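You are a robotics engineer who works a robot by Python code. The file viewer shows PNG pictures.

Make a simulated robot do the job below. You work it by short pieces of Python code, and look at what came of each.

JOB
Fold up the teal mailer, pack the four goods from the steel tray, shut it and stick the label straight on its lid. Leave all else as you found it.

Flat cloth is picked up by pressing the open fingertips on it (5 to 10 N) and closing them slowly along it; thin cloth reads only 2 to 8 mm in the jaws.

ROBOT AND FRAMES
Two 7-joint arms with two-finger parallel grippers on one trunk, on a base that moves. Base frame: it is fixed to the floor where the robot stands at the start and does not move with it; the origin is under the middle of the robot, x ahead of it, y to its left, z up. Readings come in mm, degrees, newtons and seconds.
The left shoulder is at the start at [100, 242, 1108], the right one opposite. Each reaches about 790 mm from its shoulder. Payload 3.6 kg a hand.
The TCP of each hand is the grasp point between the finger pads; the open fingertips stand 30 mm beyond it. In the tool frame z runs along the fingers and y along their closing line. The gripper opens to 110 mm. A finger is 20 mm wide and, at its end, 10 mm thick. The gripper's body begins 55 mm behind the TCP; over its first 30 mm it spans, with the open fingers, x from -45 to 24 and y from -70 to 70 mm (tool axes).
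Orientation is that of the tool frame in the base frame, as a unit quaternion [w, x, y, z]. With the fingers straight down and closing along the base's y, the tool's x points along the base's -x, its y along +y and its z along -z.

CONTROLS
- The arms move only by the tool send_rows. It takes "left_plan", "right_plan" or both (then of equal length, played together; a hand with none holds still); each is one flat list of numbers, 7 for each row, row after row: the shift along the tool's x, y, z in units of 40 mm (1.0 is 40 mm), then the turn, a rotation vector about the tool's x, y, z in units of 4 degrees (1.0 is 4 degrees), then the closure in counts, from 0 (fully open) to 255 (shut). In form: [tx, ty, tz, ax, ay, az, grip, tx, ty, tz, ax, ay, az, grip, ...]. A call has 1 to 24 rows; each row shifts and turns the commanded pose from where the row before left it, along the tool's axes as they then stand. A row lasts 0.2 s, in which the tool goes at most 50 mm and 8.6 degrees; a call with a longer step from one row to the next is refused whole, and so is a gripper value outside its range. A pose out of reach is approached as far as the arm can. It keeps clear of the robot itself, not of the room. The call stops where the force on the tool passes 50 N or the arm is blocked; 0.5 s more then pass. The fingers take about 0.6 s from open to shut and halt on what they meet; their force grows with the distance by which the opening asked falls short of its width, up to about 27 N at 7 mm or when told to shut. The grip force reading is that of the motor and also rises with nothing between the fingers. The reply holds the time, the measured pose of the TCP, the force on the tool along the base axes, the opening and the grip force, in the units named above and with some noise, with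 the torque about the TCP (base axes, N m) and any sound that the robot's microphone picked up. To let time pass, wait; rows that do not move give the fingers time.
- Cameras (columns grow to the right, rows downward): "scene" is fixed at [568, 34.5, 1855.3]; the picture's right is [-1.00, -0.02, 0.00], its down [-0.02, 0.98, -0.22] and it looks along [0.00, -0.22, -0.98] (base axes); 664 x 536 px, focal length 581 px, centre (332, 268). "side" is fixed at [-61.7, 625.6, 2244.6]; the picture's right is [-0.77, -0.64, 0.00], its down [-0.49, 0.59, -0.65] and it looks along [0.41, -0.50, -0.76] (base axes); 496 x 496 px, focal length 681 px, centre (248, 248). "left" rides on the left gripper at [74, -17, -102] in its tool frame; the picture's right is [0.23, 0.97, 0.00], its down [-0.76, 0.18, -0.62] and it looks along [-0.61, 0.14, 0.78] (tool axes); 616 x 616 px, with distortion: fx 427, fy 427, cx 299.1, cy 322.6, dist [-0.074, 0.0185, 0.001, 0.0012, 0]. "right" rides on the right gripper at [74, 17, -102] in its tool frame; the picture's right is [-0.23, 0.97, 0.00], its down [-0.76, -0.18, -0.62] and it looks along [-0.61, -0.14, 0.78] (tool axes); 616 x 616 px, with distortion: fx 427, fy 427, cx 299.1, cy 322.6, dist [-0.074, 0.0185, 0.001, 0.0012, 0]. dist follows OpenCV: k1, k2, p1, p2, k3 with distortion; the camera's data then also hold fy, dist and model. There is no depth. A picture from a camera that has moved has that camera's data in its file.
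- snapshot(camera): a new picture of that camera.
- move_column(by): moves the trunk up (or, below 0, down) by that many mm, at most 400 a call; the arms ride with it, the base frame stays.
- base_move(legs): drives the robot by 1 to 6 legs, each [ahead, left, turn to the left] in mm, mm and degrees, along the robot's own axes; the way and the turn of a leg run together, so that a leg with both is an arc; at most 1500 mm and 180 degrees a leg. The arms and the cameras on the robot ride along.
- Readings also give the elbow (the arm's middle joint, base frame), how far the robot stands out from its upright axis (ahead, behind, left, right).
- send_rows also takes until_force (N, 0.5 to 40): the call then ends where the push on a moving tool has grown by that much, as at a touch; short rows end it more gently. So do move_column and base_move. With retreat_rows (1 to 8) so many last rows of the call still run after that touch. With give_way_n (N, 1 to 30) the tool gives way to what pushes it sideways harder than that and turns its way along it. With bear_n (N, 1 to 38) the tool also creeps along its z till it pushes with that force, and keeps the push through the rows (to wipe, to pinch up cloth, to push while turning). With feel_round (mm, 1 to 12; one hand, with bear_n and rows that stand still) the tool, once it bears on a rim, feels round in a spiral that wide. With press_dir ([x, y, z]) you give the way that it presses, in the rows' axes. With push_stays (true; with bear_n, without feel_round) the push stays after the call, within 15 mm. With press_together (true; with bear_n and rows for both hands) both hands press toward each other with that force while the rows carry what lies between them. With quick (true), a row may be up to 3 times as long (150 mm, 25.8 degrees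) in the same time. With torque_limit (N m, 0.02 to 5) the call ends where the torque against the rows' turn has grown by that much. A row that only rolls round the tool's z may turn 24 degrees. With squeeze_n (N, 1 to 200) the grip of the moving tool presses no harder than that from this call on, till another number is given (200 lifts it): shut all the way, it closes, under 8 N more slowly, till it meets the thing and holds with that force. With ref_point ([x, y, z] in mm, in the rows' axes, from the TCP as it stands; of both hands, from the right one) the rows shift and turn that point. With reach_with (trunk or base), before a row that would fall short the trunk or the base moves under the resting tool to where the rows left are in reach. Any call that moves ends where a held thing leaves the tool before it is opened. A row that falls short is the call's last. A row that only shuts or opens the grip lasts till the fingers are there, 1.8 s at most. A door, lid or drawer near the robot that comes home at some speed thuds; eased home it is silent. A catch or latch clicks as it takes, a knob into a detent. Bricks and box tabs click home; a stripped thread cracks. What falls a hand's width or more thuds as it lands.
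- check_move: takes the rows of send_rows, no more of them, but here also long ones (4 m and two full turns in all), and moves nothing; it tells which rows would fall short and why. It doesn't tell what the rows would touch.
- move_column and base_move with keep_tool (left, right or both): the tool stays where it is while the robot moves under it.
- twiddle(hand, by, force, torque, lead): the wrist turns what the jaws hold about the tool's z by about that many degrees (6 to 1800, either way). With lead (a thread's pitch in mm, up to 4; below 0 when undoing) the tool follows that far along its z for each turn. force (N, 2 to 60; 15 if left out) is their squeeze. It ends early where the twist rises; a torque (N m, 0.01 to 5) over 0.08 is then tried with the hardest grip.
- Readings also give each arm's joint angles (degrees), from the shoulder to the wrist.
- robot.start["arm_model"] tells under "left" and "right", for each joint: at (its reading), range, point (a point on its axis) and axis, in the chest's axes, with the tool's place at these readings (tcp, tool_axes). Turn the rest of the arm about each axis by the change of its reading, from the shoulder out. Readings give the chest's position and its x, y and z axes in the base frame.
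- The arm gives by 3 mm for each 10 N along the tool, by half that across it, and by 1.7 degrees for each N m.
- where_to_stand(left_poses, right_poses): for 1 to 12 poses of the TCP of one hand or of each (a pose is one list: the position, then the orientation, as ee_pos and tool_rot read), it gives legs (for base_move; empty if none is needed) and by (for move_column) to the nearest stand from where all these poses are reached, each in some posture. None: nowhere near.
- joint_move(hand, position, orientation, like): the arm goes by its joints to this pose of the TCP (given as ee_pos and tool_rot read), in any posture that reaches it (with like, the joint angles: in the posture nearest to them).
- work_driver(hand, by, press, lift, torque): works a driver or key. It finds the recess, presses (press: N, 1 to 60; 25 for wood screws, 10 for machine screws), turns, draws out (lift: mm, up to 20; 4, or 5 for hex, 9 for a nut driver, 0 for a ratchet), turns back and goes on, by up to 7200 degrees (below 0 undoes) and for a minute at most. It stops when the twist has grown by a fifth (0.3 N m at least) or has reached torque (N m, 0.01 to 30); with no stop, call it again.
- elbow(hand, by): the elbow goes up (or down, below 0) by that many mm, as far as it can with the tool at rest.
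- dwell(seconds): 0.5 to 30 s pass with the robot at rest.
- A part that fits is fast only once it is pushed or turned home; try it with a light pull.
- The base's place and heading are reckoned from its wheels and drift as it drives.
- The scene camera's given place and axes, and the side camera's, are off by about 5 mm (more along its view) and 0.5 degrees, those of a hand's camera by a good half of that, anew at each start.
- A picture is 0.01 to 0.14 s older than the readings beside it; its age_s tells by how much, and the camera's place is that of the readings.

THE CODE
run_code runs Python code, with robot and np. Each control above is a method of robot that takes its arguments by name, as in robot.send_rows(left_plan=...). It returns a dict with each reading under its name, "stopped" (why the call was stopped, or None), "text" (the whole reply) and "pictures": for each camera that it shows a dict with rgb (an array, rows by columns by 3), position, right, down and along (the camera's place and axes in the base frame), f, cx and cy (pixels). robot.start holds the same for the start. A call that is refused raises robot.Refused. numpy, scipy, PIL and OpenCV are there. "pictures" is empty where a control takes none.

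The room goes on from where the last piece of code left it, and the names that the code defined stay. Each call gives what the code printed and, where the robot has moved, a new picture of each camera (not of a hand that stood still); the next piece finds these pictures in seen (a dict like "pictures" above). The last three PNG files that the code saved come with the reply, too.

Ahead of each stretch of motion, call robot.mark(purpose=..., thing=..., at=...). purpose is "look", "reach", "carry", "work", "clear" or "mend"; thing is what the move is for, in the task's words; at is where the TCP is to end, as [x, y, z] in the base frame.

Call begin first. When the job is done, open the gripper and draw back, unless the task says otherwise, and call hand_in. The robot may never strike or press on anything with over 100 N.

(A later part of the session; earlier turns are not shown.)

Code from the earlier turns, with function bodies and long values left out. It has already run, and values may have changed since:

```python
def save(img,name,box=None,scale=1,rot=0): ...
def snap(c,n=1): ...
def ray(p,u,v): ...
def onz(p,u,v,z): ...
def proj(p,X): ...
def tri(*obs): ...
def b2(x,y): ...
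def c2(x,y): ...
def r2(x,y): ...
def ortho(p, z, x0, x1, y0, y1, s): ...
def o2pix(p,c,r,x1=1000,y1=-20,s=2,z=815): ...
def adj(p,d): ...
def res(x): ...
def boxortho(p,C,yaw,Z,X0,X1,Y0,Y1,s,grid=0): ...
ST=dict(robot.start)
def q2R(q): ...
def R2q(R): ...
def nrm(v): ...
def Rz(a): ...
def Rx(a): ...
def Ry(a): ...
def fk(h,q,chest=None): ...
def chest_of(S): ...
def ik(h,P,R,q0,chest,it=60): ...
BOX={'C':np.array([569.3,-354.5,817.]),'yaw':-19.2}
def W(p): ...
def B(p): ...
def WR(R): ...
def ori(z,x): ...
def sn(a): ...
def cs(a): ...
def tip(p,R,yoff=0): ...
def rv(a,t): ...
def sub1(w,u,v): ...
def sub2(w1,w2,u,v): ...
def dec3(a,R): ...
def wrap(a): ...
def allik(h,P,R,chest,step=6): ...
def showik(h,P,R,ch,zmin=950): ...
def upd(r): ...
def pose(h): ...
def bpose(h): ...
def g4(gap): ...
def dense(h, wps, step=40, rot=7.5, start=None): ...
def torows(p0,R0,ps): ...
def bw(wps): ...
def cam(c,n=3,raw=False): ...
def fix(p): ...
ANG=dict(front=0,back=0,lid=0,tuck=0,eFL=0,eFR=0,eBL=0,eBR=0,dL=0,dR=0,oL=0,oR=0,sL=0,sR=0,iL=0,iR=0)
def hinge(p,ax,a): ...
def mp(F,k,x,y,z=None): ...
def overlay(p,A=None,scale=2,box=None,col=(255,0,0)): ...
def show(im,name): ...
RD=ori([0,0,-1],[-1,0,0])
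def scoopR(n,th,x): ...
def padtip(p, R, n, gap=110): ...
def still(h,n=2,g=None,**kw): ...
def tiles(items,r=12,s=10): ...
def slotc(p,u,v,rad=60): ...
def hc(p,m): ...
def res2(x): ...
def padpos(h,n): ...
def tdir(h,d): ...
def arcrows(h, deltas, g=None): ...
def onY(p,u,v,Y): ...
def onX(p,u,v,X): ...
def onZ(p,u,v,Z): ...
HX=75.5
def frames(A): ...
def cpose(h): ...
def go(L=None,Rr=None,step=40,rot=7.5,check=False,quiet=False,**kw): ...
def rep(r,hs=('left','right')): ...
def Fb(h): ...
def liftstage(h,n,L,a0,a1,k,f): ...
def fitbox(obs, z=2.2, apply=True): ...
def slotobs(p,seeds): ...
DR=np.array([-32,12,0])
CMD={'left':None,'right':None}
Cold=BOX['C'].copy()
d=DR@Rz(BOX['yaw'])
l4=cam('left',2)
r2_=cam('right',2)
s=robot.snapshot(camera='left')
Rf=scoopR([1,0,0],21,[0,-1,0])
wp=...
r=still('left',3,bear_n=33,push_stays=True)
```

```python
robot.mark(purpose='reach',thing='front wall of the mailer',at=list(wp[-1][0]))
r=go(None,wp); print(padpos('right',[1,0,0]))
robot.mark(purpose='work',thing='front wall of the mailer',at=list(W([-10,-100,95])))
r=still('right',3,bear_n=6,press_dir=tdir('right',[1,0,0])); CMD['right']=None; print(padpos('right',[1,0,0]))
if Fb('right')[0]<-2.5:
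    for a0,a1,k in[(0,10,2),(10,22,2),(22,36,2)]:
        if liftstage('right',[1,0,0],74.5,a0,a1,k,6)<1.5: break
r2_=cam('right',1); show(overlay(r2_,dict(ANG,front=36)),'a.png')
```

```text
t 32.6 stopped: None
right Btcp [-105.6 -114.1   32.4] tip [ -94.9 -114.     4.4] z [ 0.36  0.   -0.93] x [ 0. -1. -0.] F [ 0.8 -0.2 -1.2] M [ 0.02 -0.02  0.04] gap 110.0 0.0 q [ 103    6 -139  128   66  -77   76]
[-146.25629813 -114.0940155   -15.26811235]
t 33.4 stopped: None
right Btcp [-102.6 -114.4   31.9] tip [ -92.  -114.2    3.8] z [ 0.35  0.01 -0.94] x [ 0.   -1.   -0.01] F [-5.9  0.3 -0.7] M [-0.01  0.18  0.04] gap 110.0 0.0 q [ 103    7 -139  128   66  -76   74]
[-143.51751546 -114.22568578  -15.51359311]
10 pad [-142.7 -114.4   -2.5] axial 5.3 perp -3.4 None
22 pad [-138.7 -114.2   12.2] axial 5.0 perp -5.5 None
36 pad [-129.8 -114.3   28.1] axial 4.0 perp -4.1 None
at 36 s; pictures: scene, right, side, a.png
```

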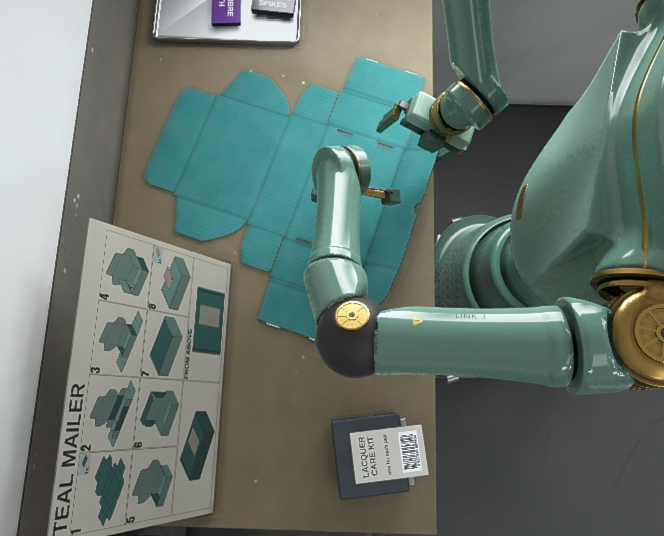

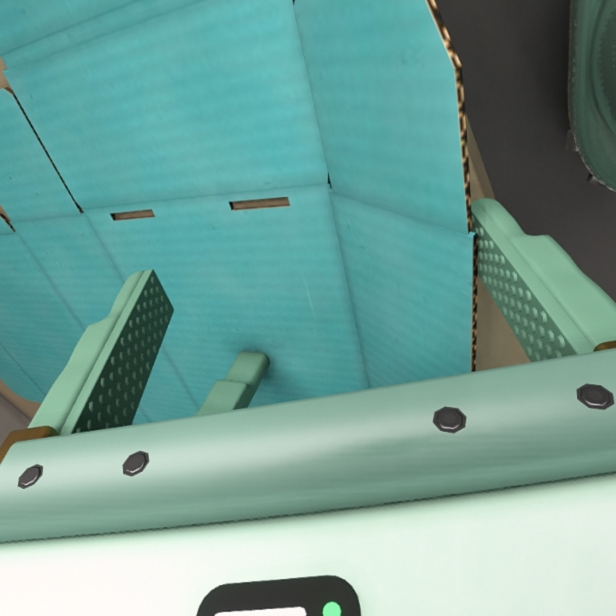

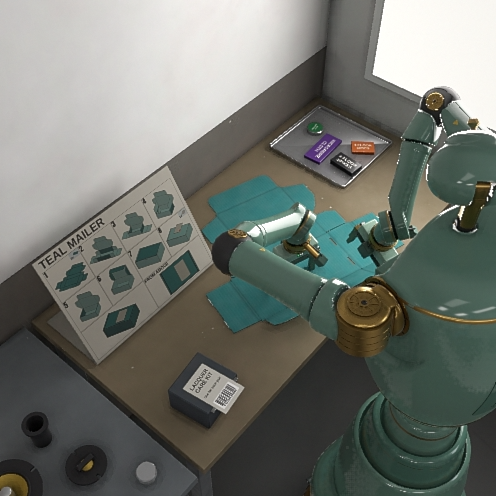

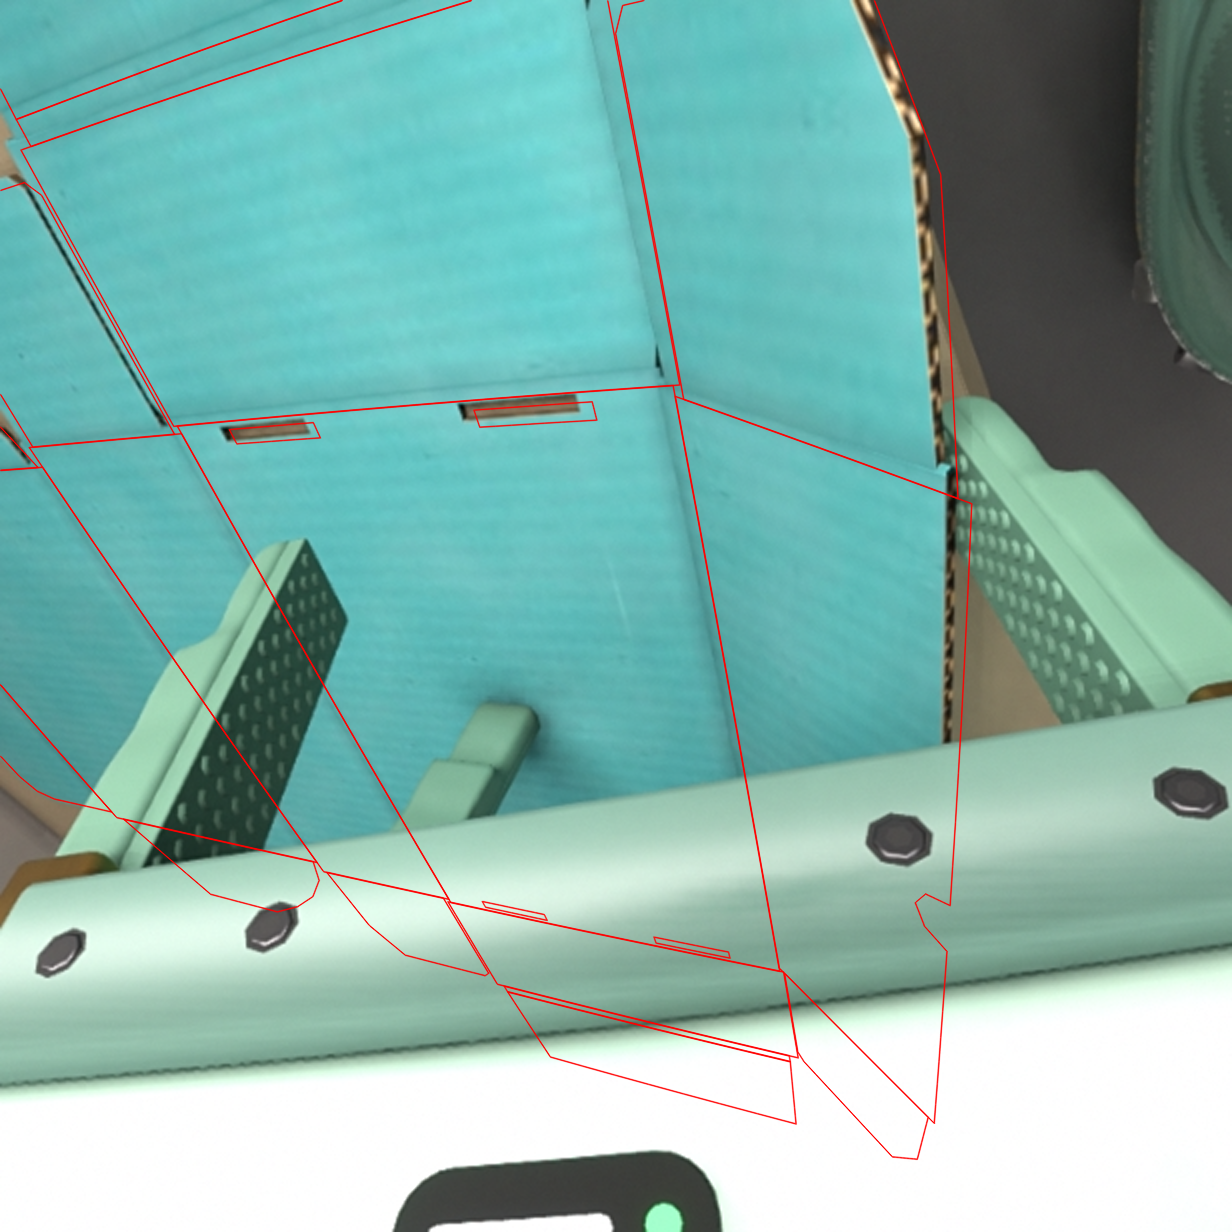

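```python
def fw(psi,r,Y,th):
    R=scoopR([1,0,0],th,[0,-1,0]); return (padtip([-73.5-r*cs(psi),Y,2+r*sn(psi)],R,[1,0,0]),R,0)
wp=[fw(33,62.5,-113,21),fw(42,62,-110,21),fw(52,61.5,-106,20),fw(62,61,-102,19),fw(72,61,-98,17),fw(82,61,-95,15)]
r=go(None,bw(wp)); print(padpos('right',[1,0,0]))
wp=[fw(91,61,-93,13),fw(100,61,-92,11),fw(106,61,-92,10),fw(110,61,-92,10)]
go(None,bw(wp),check=True)
r=go(None,bw(wp)); print(padpos('right',[1,0,0])); rep(r,('left',))
r2_=cam('right',1); show(overlay(r2_,dict(ANG,front=112)),'a.png')
```

```text
t 37.5 stopped: None
right Btcp [-35.9 -94.7 107.7] tip [-27.9 -95.   78.8] z [ 0.27 -0.01 -0.96] x [ 0.   -1.    0.01] F [-2.5 -2.7 -0.1] M [-0.13  0.1   0.14] gap 110.0 0.1 q [ 114   14 -128  120   90  -69   44]
[-80.87143049 -95.24818718  64.1093183 ]
4 rows: every row is in reach
t 38.8 stopped: None
right Btcp [ -2.8 -90.3 100.4] tip [  2.6 -90.4  70.9] z [ 0.18 -0.   -0.98] x [ 0. -1.  0.] F [-3.8 -0.9 -1. ] M [-0.04  0.13  0.03] gap 110.0 0.1 q [ 111   16 -127  110   98  -66   29]
[-51.48103385 -90.60055863  60.98414605]
t 38.8 stopped: None
left Btcp [-1.1 48.6 31.4] tip [-0.8 48.6  1.4] z [ 0.01 -0.   -1.  ] x [-1.    0.01 -0.01] F [ 5.3  1.6 32.5] M [0.17 0.07 0.13] gap 109.8 0.1 q [  91   18 -115   94 -119   74 -127]
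at 39 s; pictures: scene, right, side, a.png
```

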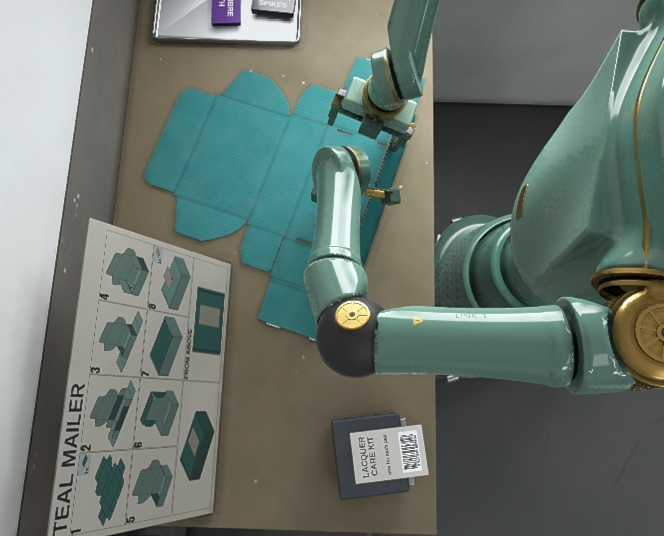

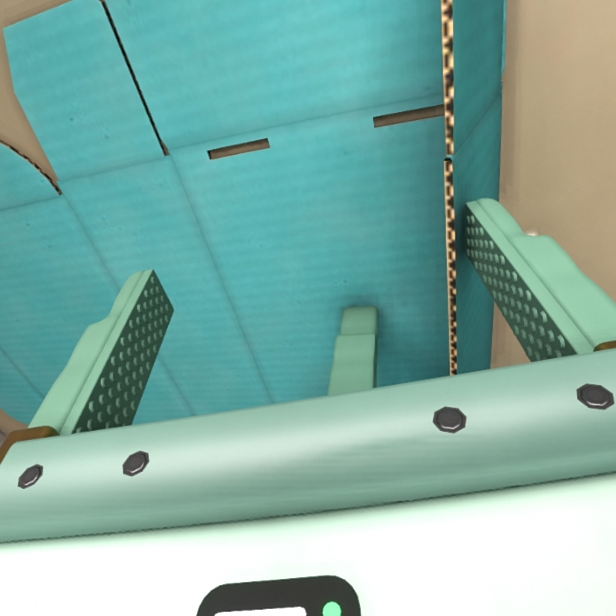

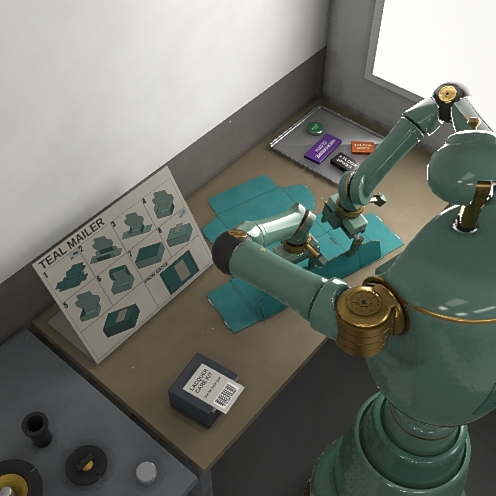

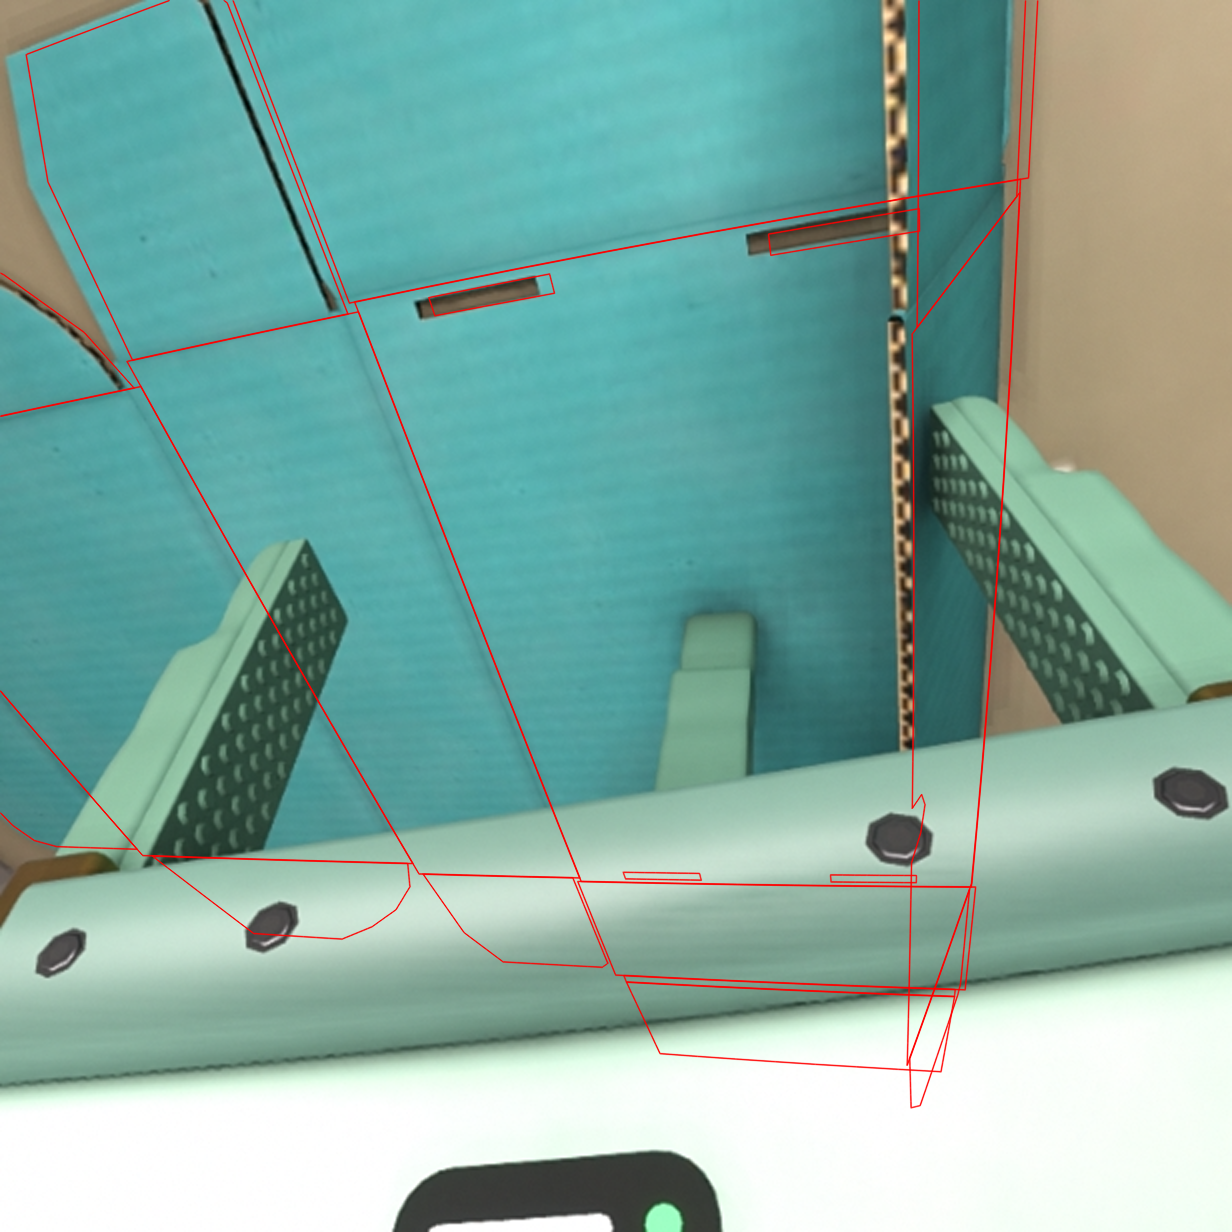

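```python
fitbox(slotobs(r2_,[(238,149,1,-1)])+[(r2_,*slotc(r2_,400,118)[0 if slotc(r2_,400,118)[0][0]<slotc(r2_,400,118)[1][0] else 1],-24.5,-113.6)],apply=False)
r=go(None,bw([fw(102,61,-92,10),fw(96,61,-92,10)+(3,)])); print(padpos('right',[1,0,0]))
r=go(None,bw([fw(87,61,-92,10),fw(87,61,-92,10)+(2,)])); print(padpos('right',[1,0,0]))
r2_=cam('right',1); show(overlay(r2_,dict(ANG,front=90)),'a.png')
```

```text
fit [ 569.1 -342.7] -29.05 res [[3.7, -6.5], [6.5, -0.9], [-10.3, 7.4]]
t 39.7 stopped: None
right Btcp [-14.1 -92.3 103.4] tip [ -8.6 -92.3  73.9] z [ 0.19 -0.   -0.98] x [-0. -1.  0.] F [-1.7 -0.2  3. ] M [0.01 0.19 0.02] gap 110.0 0.1 q [ 112   16 -127  113   97  -66   32]
[-62.61761509 -92.29652774  63.71033276]
t 40.4 stopped: None
right Btcp [-25.6 -91.7 102.9] tip [-20.1 -91.8  73.4] z [ 0.18 -0.   -0.98] x [-0. -1.  0.] F [-1.4  0.5  0.3] M [0.04 0.13 0.02] gap 110.0 0.1 q [ 112   15 -127  115   96  -66   34]
[-74.14106605 -91.71636787  63.26702167]
at 40 s; pictures: scene, right, side, a.png
```

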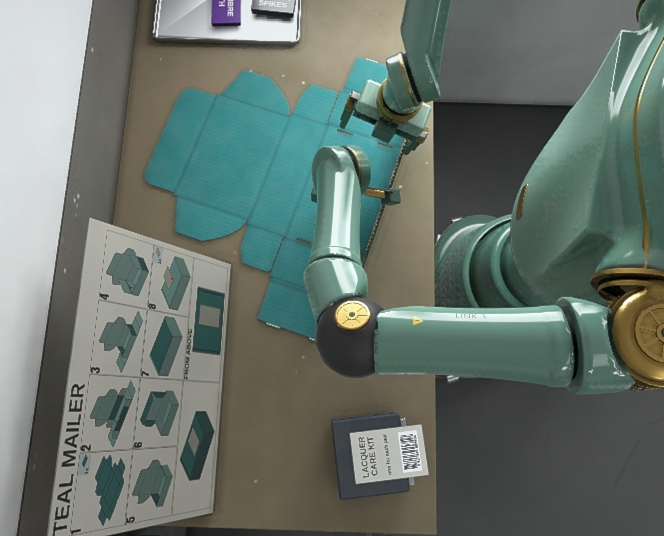

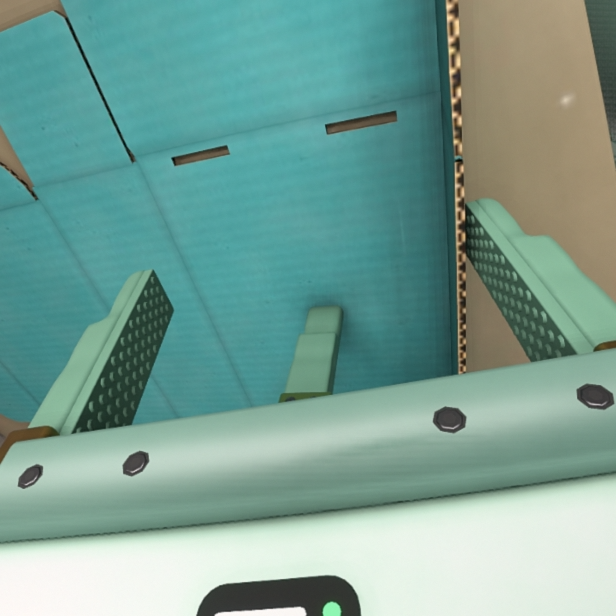

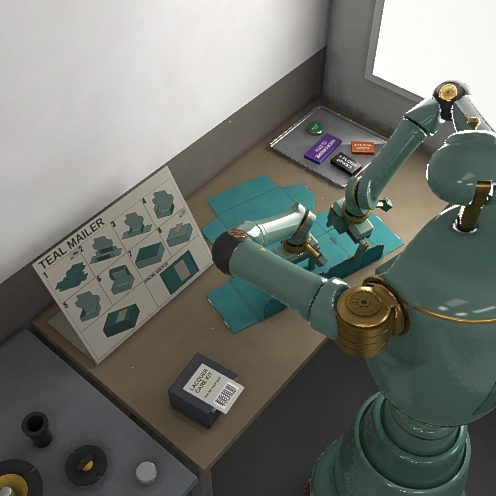

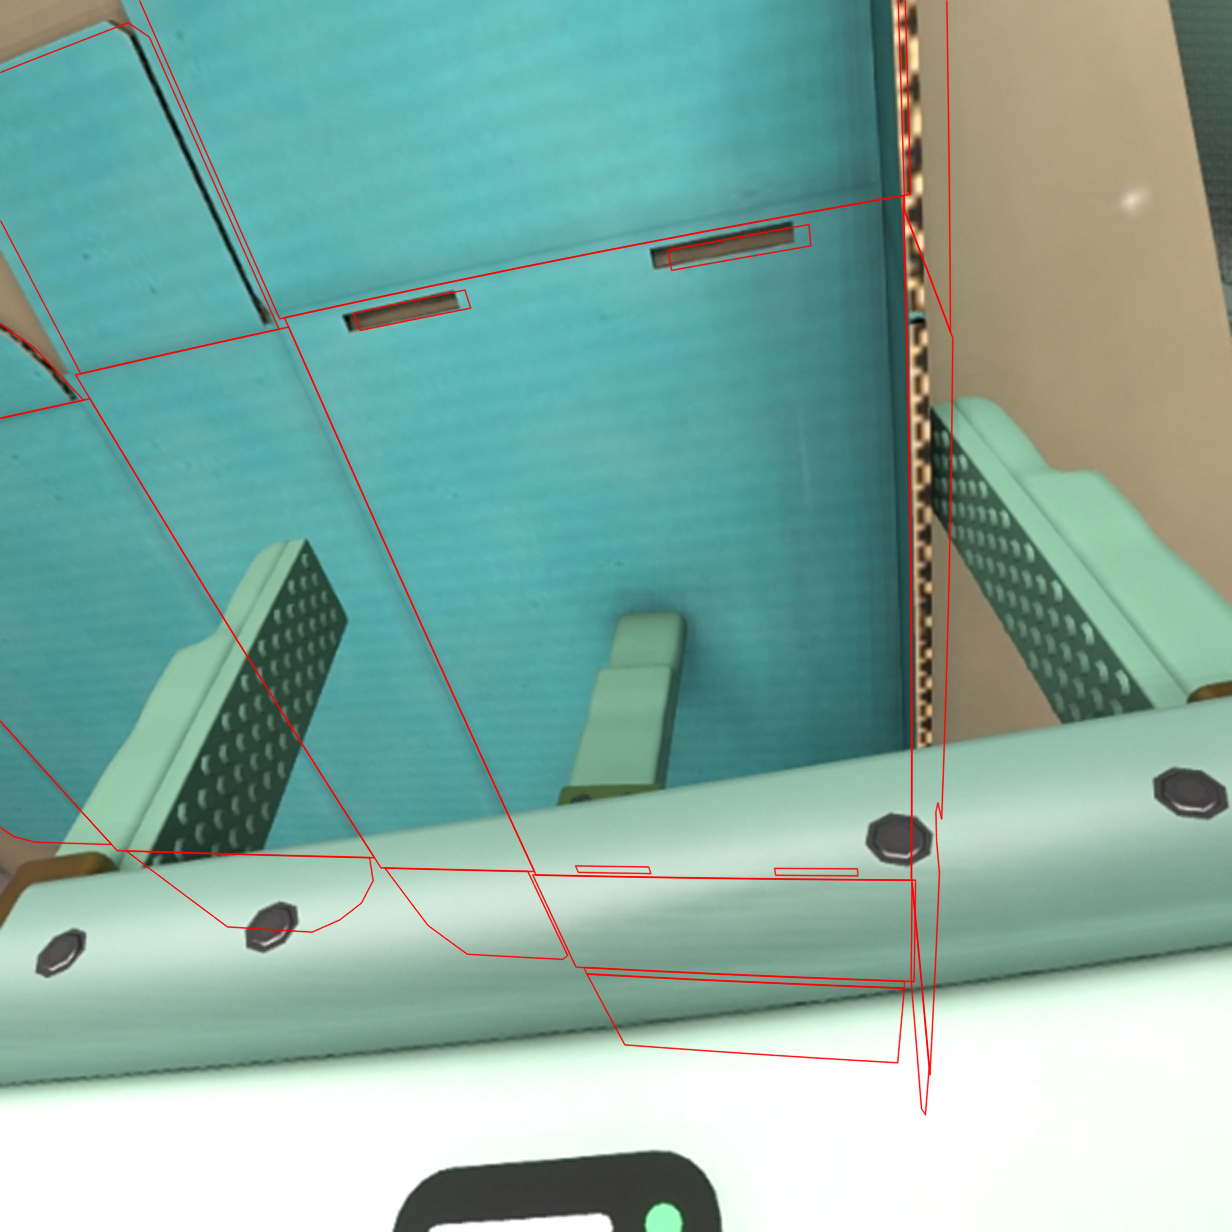

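```python
l4=cam('left',2)
fitbox(slotobs(l4,[(497,195,-1,1),(409,364,1,1)])+slotobs(r2_,[(361,123,-1,-1),(201,155,1,-1)]))
def fw(psi,r,Y,th):
    R=scoopR([1,0,0],th,[0,-1,0]); return (padtip([-75.5-r*cs(psi),Y,2+r*sn(psi)],R,[1,0,0]),R,0)
wp=[fw(a,61,-92,10-(a-90)*.1) for a in(98,108,118,126,131)]
go(None,bw(wp),check=True)
r=go(None,bw(wp)); print(padpos('right',[1,0,0]))
r2_=cam('right',1); show(overlay(r2_,dict(ANG,front=134)),'a.png')
r=go(None,bw([fw(a,61,-92,10-(a-90)*.1) for a in(120,108,97,88,84,84)])); print(padpos('right',[1,0,0]))
r3=cam('right',1); show(overlay(r3,dict(ANG,front=90)),'b.png')
```

```text
fit [ 549.5 -344.6] -17.71 res [[0.4, -0.0], [0.6, -0.0], [-0.1, 0.2], [-0.8, 0.2], [-0.0, -0.1], [-0.3, -0.1], [0.1, -0.1], [0.1, -0.1]]
5 rows: every row is in reach
t 41.8 stopped: None
right Btcp [ 18.5 -90.6  85.9] tip [ 21.8 -90.8  56.1] z [ 0.11 -0.01 -0.99] x [-0.   -1.    0.01] F [-2.9 -0.6  1.1] M [-0.    0.17  0.02] gap 110.0 0.0 q [ 107   16 -126  101  104  -66   18]
[-32.81254261 -90.68691902  49.91390573]
t 43.1 stopped: None
right Btcp [-30.2 -92.  102. ] tip [-24.5 -92.   72.6] z [ 0.19 -0.   -0.98] x [-0. -1. -0.] F [-0.6  0.   0.6] M [-0.01  0.06  0.01] gap 110.0 0.0 q [ 112   16 -127  116   95  -66   35]
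[-78.42451248 -91.84100248  61.98641025]
at 43 s; pictures: scene, side, a.png, b.png
```

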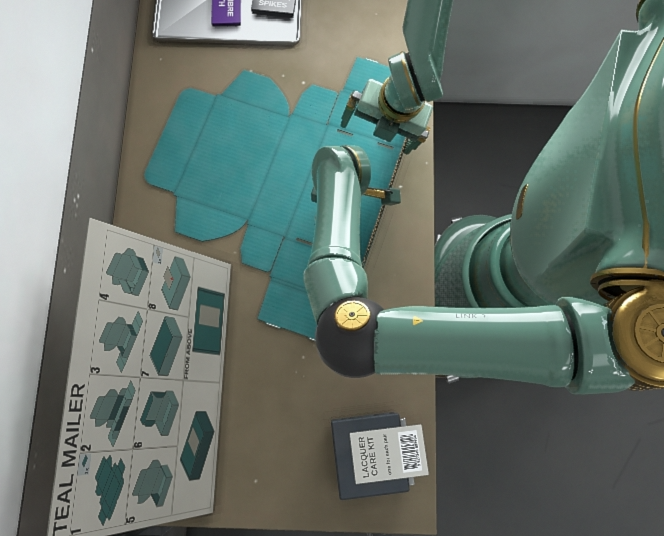

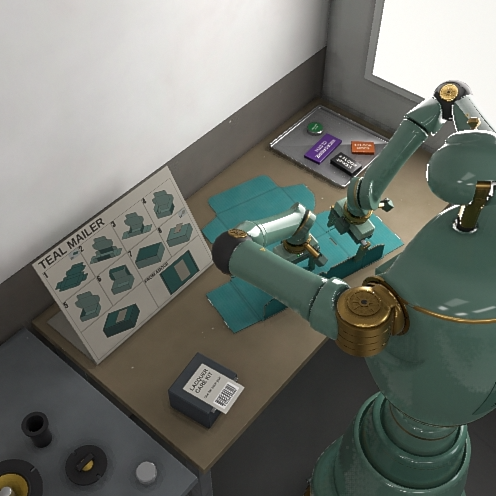

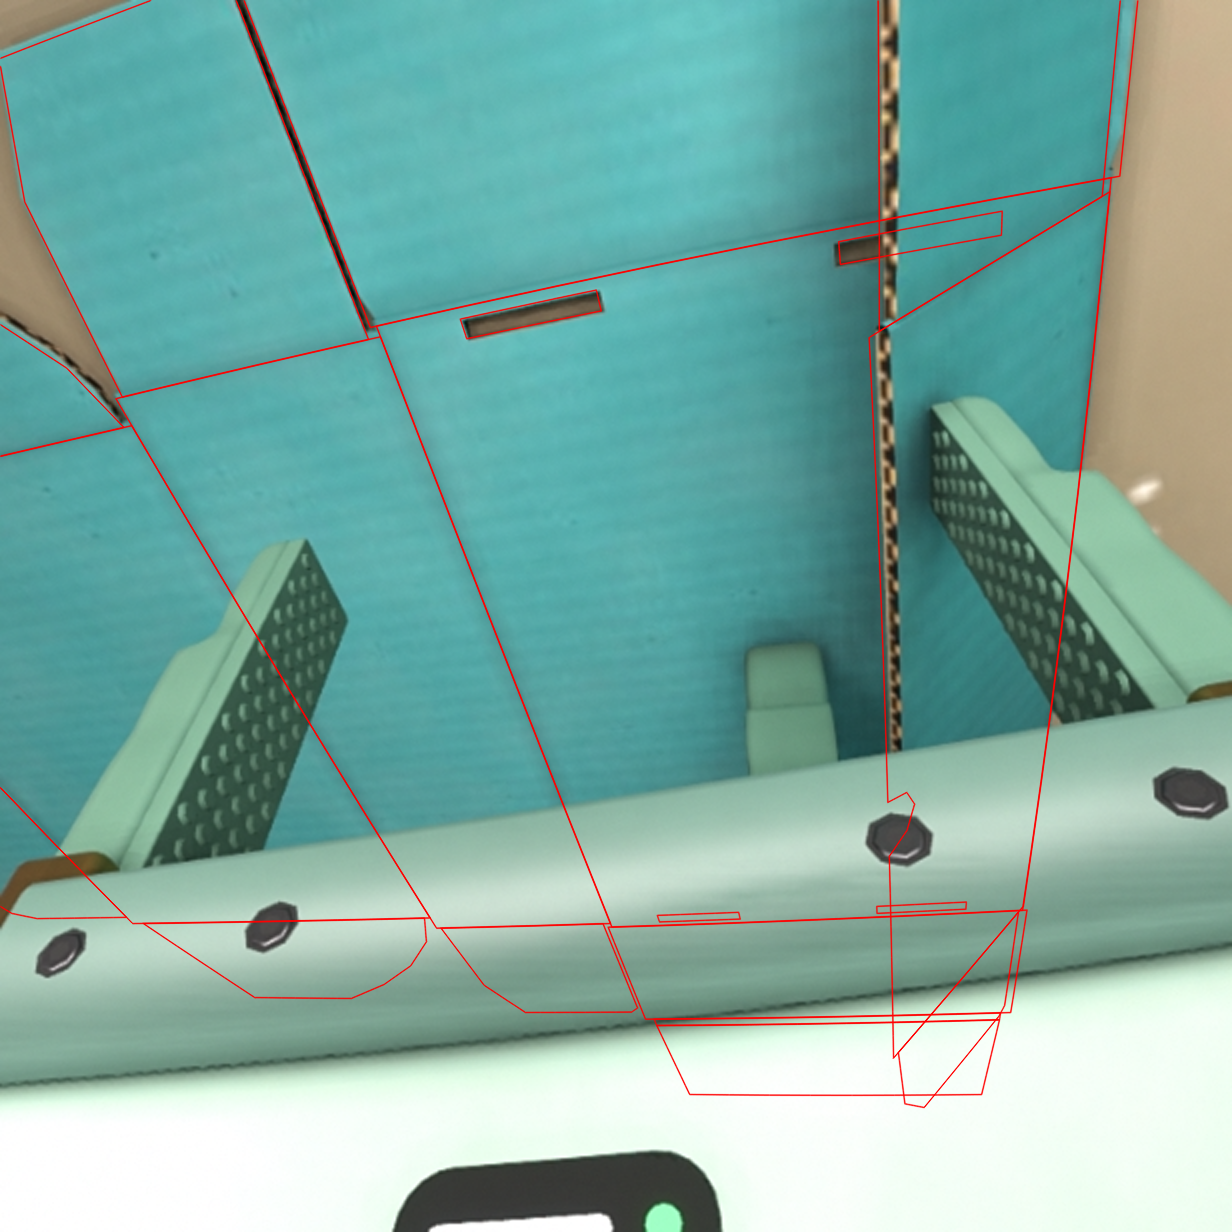

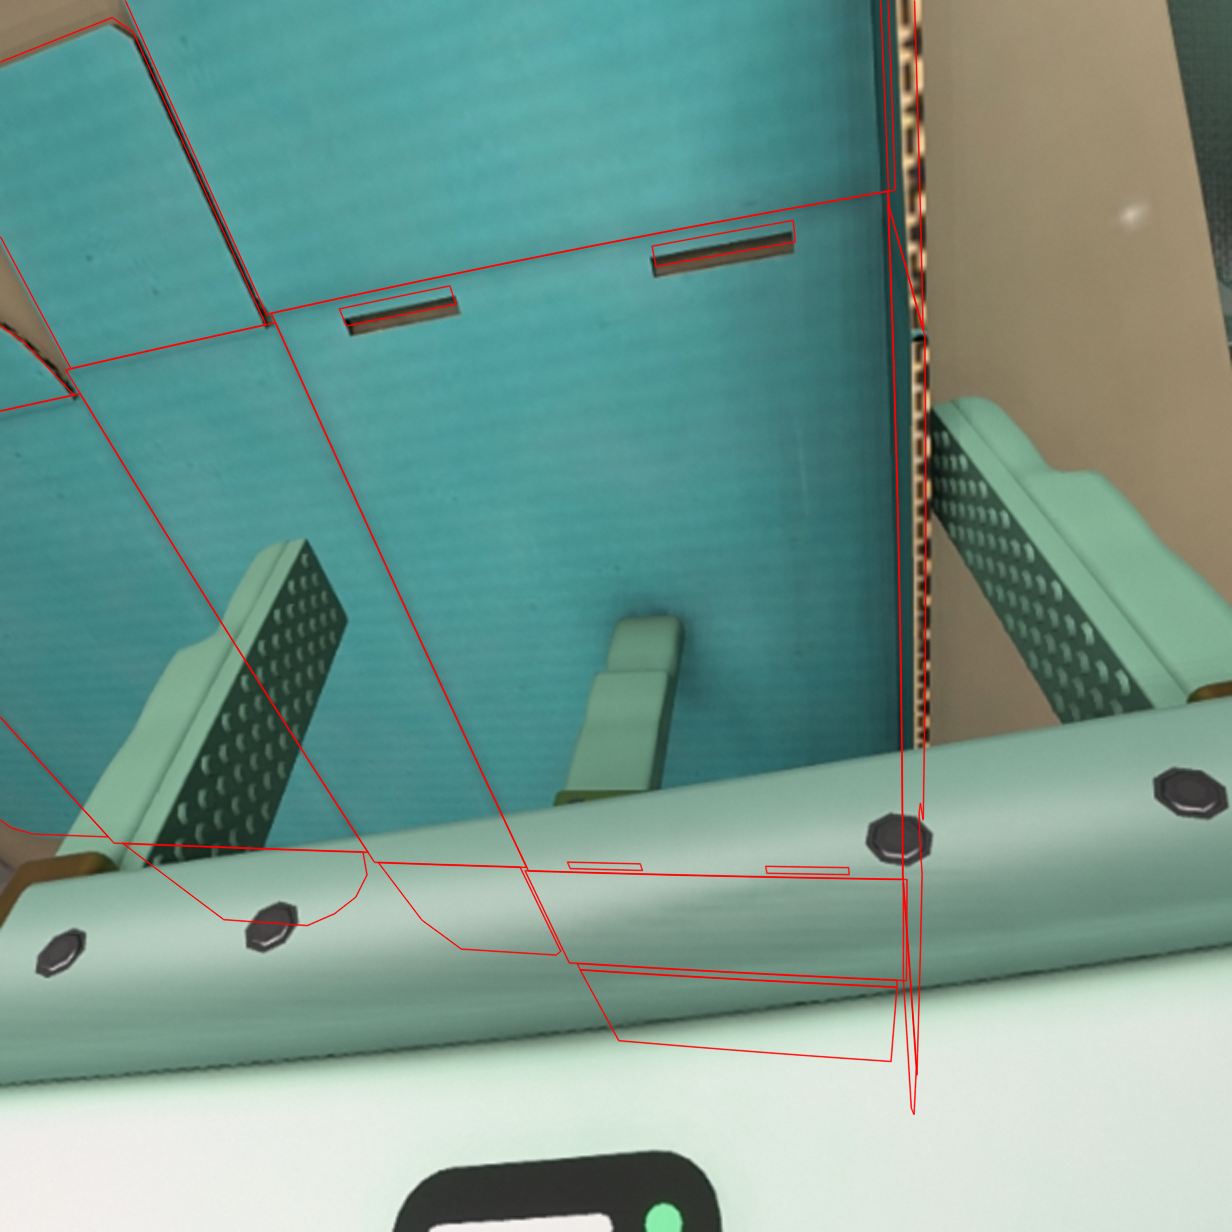

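```python
Cnow=BOX['C'].copy(); yawnow=BOX['yaw']; Cnew=np.array([508,-335,821.3])
def about(c,Rm,p): return np.array(c,float)+Rm@(np.array(p,float)-np.array(c,float))
def track(h,poses,q0=None,ch=None):
    ch=ch or chest_of(ST); q=np.array(ST[h+'_joint angles'] if q0 is None else q0)
    for nm,p,R in poses:
        S=[s for s in allik(h,W(p),WR(R),ch,4) if s[2][2]>930]
        if not S: print(nm,'unreachable'); continue
        s=min(S,key=lambda s:np.linalg.norm(s[1]-q)+4*max(0,20-s[0])); print(nm,'jump %d'%np.abs(s[1]-q).max(),'m%d'%s[0],s[1].round(0).astype(int),'elbow',s[2].round(0)); q=s[1]
BOX['C']=Cnew
for sx in(-1,1):
    print('camera',sx)
    R0=ori([0,cs(15),-sn(15)],[sx,0,0]); ps=[]
    for k,th in enumerate((20,40,60)):
        R1=ori([0,sn(th),-cs(th)],[sx,0,0]); ps.append(('th%d'%th,np.array([60*k+40,-200,130.]),R1))
    ps.append(('pre',np.array([210,-215,105.]),R0)); ps.append(('in',np.array([210,-135,85.]),R0))
    for a in(30,50,70,90,110,130,140):
        ps.append(('phi%d'%a,about([HX,0,2],Ry(-a),[215,-140,2]),Ry(-a)@R0))
    track('right',ps)
BOX['C']=Cnow
RL=ori([0,0,-1],[0,-1,0])
track('left',[('up',tip([0,50,95],RD),RD),('turn',tip([-40,45,95],RD),Rz(45)@RD),('pinch',tip([-78,35,35],RL),RL),('roll',about([0,220,0],Rx(-15),tip([-118,35,35],RL)),Rx(-15)@RL),('hold',tip([-40,40,3],RL),RL),('holdlean',tip([-40,70,3],Rx(-25)@RL),Rx(-25)@RL)])
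```

```text
camera -1
th20 jump 40 m24 [ 109   51 -123  115  113  -56   76] elbow [ 271. -778. 1249.]
th40 jump 34 m28 [  92   55 -106   98  136  -52   42] elbow [ 258. -786. 1195.]
th60 jump 51 m21 [ 57  44 -54  73 143 -78  33] elbow [ 262. -745. 1075.]
pre jump 43 m19 [  59   22  -27   30  145 -109   23] elbow [ 333. -667. 1057.]
in jump 10 m27 [ 57  15 -27  32 137 -98  19] elbow [ 345. -629. 1042.]
phi30 jump 27 m36 [ 44  16 -18  50 128 -89  -8] elbow [ 297. -631.  994.]
phi50 jump 23 m40 [ 32  17 -11  73 122 -84 -17] elbow [ 247. -629.  960.]
phi70 jump 16 m38 [ 22  15  -4  89 120 -83 -31] elbow [ 201. -611.  935.]
phi90 jump 26 m38 [ 13  23  -9  99 126 -70 -58] elbow [ 147. -633.  933.]
phi110 jump 30 m29 [  4  26 -11 104 135 -65 -88] elbow [ 103. -638.  934.]
phi130 jump 28 m20 [  -2   25  -11  103  143  -70 -117] elbow [  73. -625.  931.]
phi140 jump 15 m15 [  -3   25  -13  100  148  -73 -132] elbow [  66. -626.  932.]
camera 1
th20 jump 136 m30 [ 100   54 -111  115  111  -64 -101] elbow [ 262. -785. 1218.]
th40 jump 34 m31 [  88   55 -100   98  133  -56 -135] elbow [ 253. -787. 1181.]
th60 jump 45 m21 [  57   44  -54   73  143  -78 -147] elbow [ 262. -745. 1075.]
pre jump 43 m18 [  57   18  -11   30  132 -115 -153] elbow [ 336. -655. 1051.]
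in jump 11 m15 [  55   10   -8   32  121 -106 -157] elbow [ 348. -612. 1035.]
phi30 jump 172 m28 [  78   29 -118   50    4   67  -88] elbow [ 344. -695. 1112.]
phi50 jump 23 m39 [  77   42 -107   73    5   50 -104] elbow [ 299. -744. 1123.]
phi70 jump 19 m48 [  68   51  -95   89    5   40 -124] elbow [ 251. -769. 1111.]
phi90 jump 24 m23 [  56   56  -84   99    6   37 -148] elbow [ 208. -778. 1090.]
phi110 jump 33 m19 [  24   52  -50  104  -23   40 -152] elbow [ 140. -752. 1023.]
phi130 jump 43 m13 [   0   30  -17  103  -66   64 -158] elbow [  75. -653.  944.]
phi140 jump 142 m24 [  45   55  -92  100 -139  -58  -16] elbow [ 180. -770. 1059.]
up jump 10 m36 [ 102   21 -111   99 -113   83 -131] elbow [ 541.  -25. 1233.]
turn jump 50 m35 [  97   23 -105  108 -121   90  -80] elbow [ 540.  -10. 1211.]
pinch jump 48 m27 [  83   23 -102  111 -137   94  -31] elbow [ 530.   -9. 1141.]
roll jump 17 m30 [  79   40  -93  129 -133   86  -30] elbow [ 508.   79. 1139.]
hold jump 28 m27 [  79   22 -101  101 -137   91  -39] elbow [ 525.  -16. 1122.]
holdlean jump 22 m38 [  65   42  -86  105 -123   69  -53] elbow [ 481.   94. 1087.]
at 43 s; pictures: none, as the robot has not moved
```

```python
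def Wn(p): return Cnew+Rz(BOX['yaw'])@np.array(p,float)
R0=ori([0,cs(15),-sn(15)],[-1,0,0]); Rcur=bpose('right')[1]
Rmid=ori([0,sn(25),-cs(25)],[-.7,-.7,0]); Rmid2=ori([0,sn(50),-cs(50)],[-1,-.15,0])
Rw=[(W([-38,-96,128]),WR(Rcur),0,2),(W([0,-190,135]),WR(Rmid),g4(90)),(Wn([125,-240,125]),WR(Rmid2),g4(70)),(Wn([208,-232,110]),WR(R0),g4(50))]
Lw=bw([(tip([-1,49,30],RD),RD,0,2),(tip([-5,52,95],RD),Rz(12)@RD,g4(90),4),(tip([-79,38,98],RL),RL,g4(44),11),(tip([-79,38,92],RL),RL,g4(44),1)])
print(len(dense('right',Rw,start=cpose('right'))),len(dense('left',Lw,start=cpose('left'))))
go(Lw,Rw,check=True)
```

```text
20 18
20 rows: every row is in reach
at 43 s; pictures: scene, side
```

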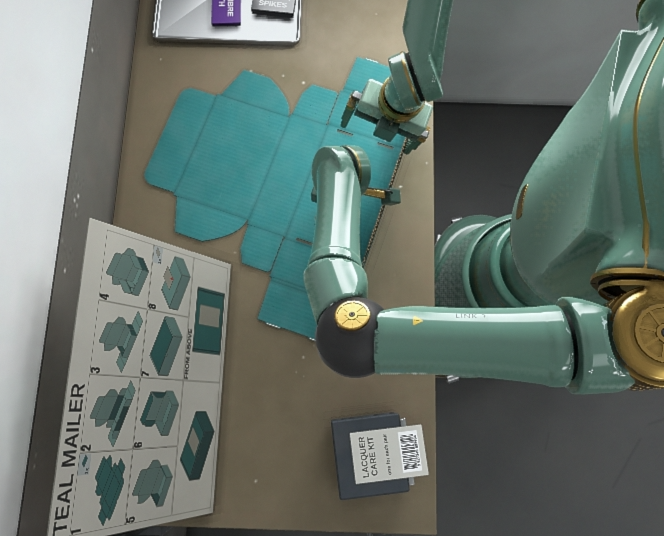

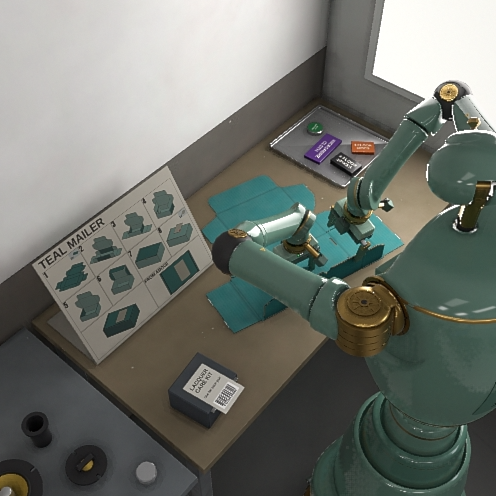

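```python
robot.mark(purpose='reach',thing='front wall and lid of the mailer',at=list(Lw[-1][0]))
CMD['left']=None
r=go(Lw,Rw)
l5=cam('left',2); r5=cam('right',2); ANG['front']=85; show(overlay(l5),'a.png'); show(overlay(r5),'b.png')
```

```text
t 48.2 stopped: None
left Btcp [-81.2  41.5 107.9] tip [-81.4  41.5  77.9] z [-0.  0. -1.] x [-0.01 -1.   -0.  ] F [-1.2  0.8 -0.3] M [-0.    0.01 -0.01] gap 44.4 0.1 q [  90   25 -102  116 -131   96  -30]
right Btcp [ 169.8 -233.8  113.7] tip [ 169.9 -204.8  106. ] z [ 0.    0.97 -0.26] x [-1.   -0.   -0.02] F [ 0.2 -0.8  0.3] M [-0.02  0.    0.02] gap 49.9 0.0 q [  62   29  -51   33  165 -102   17]
at 48 s; pictures: scene, right, left, side, a.png, b.png
```

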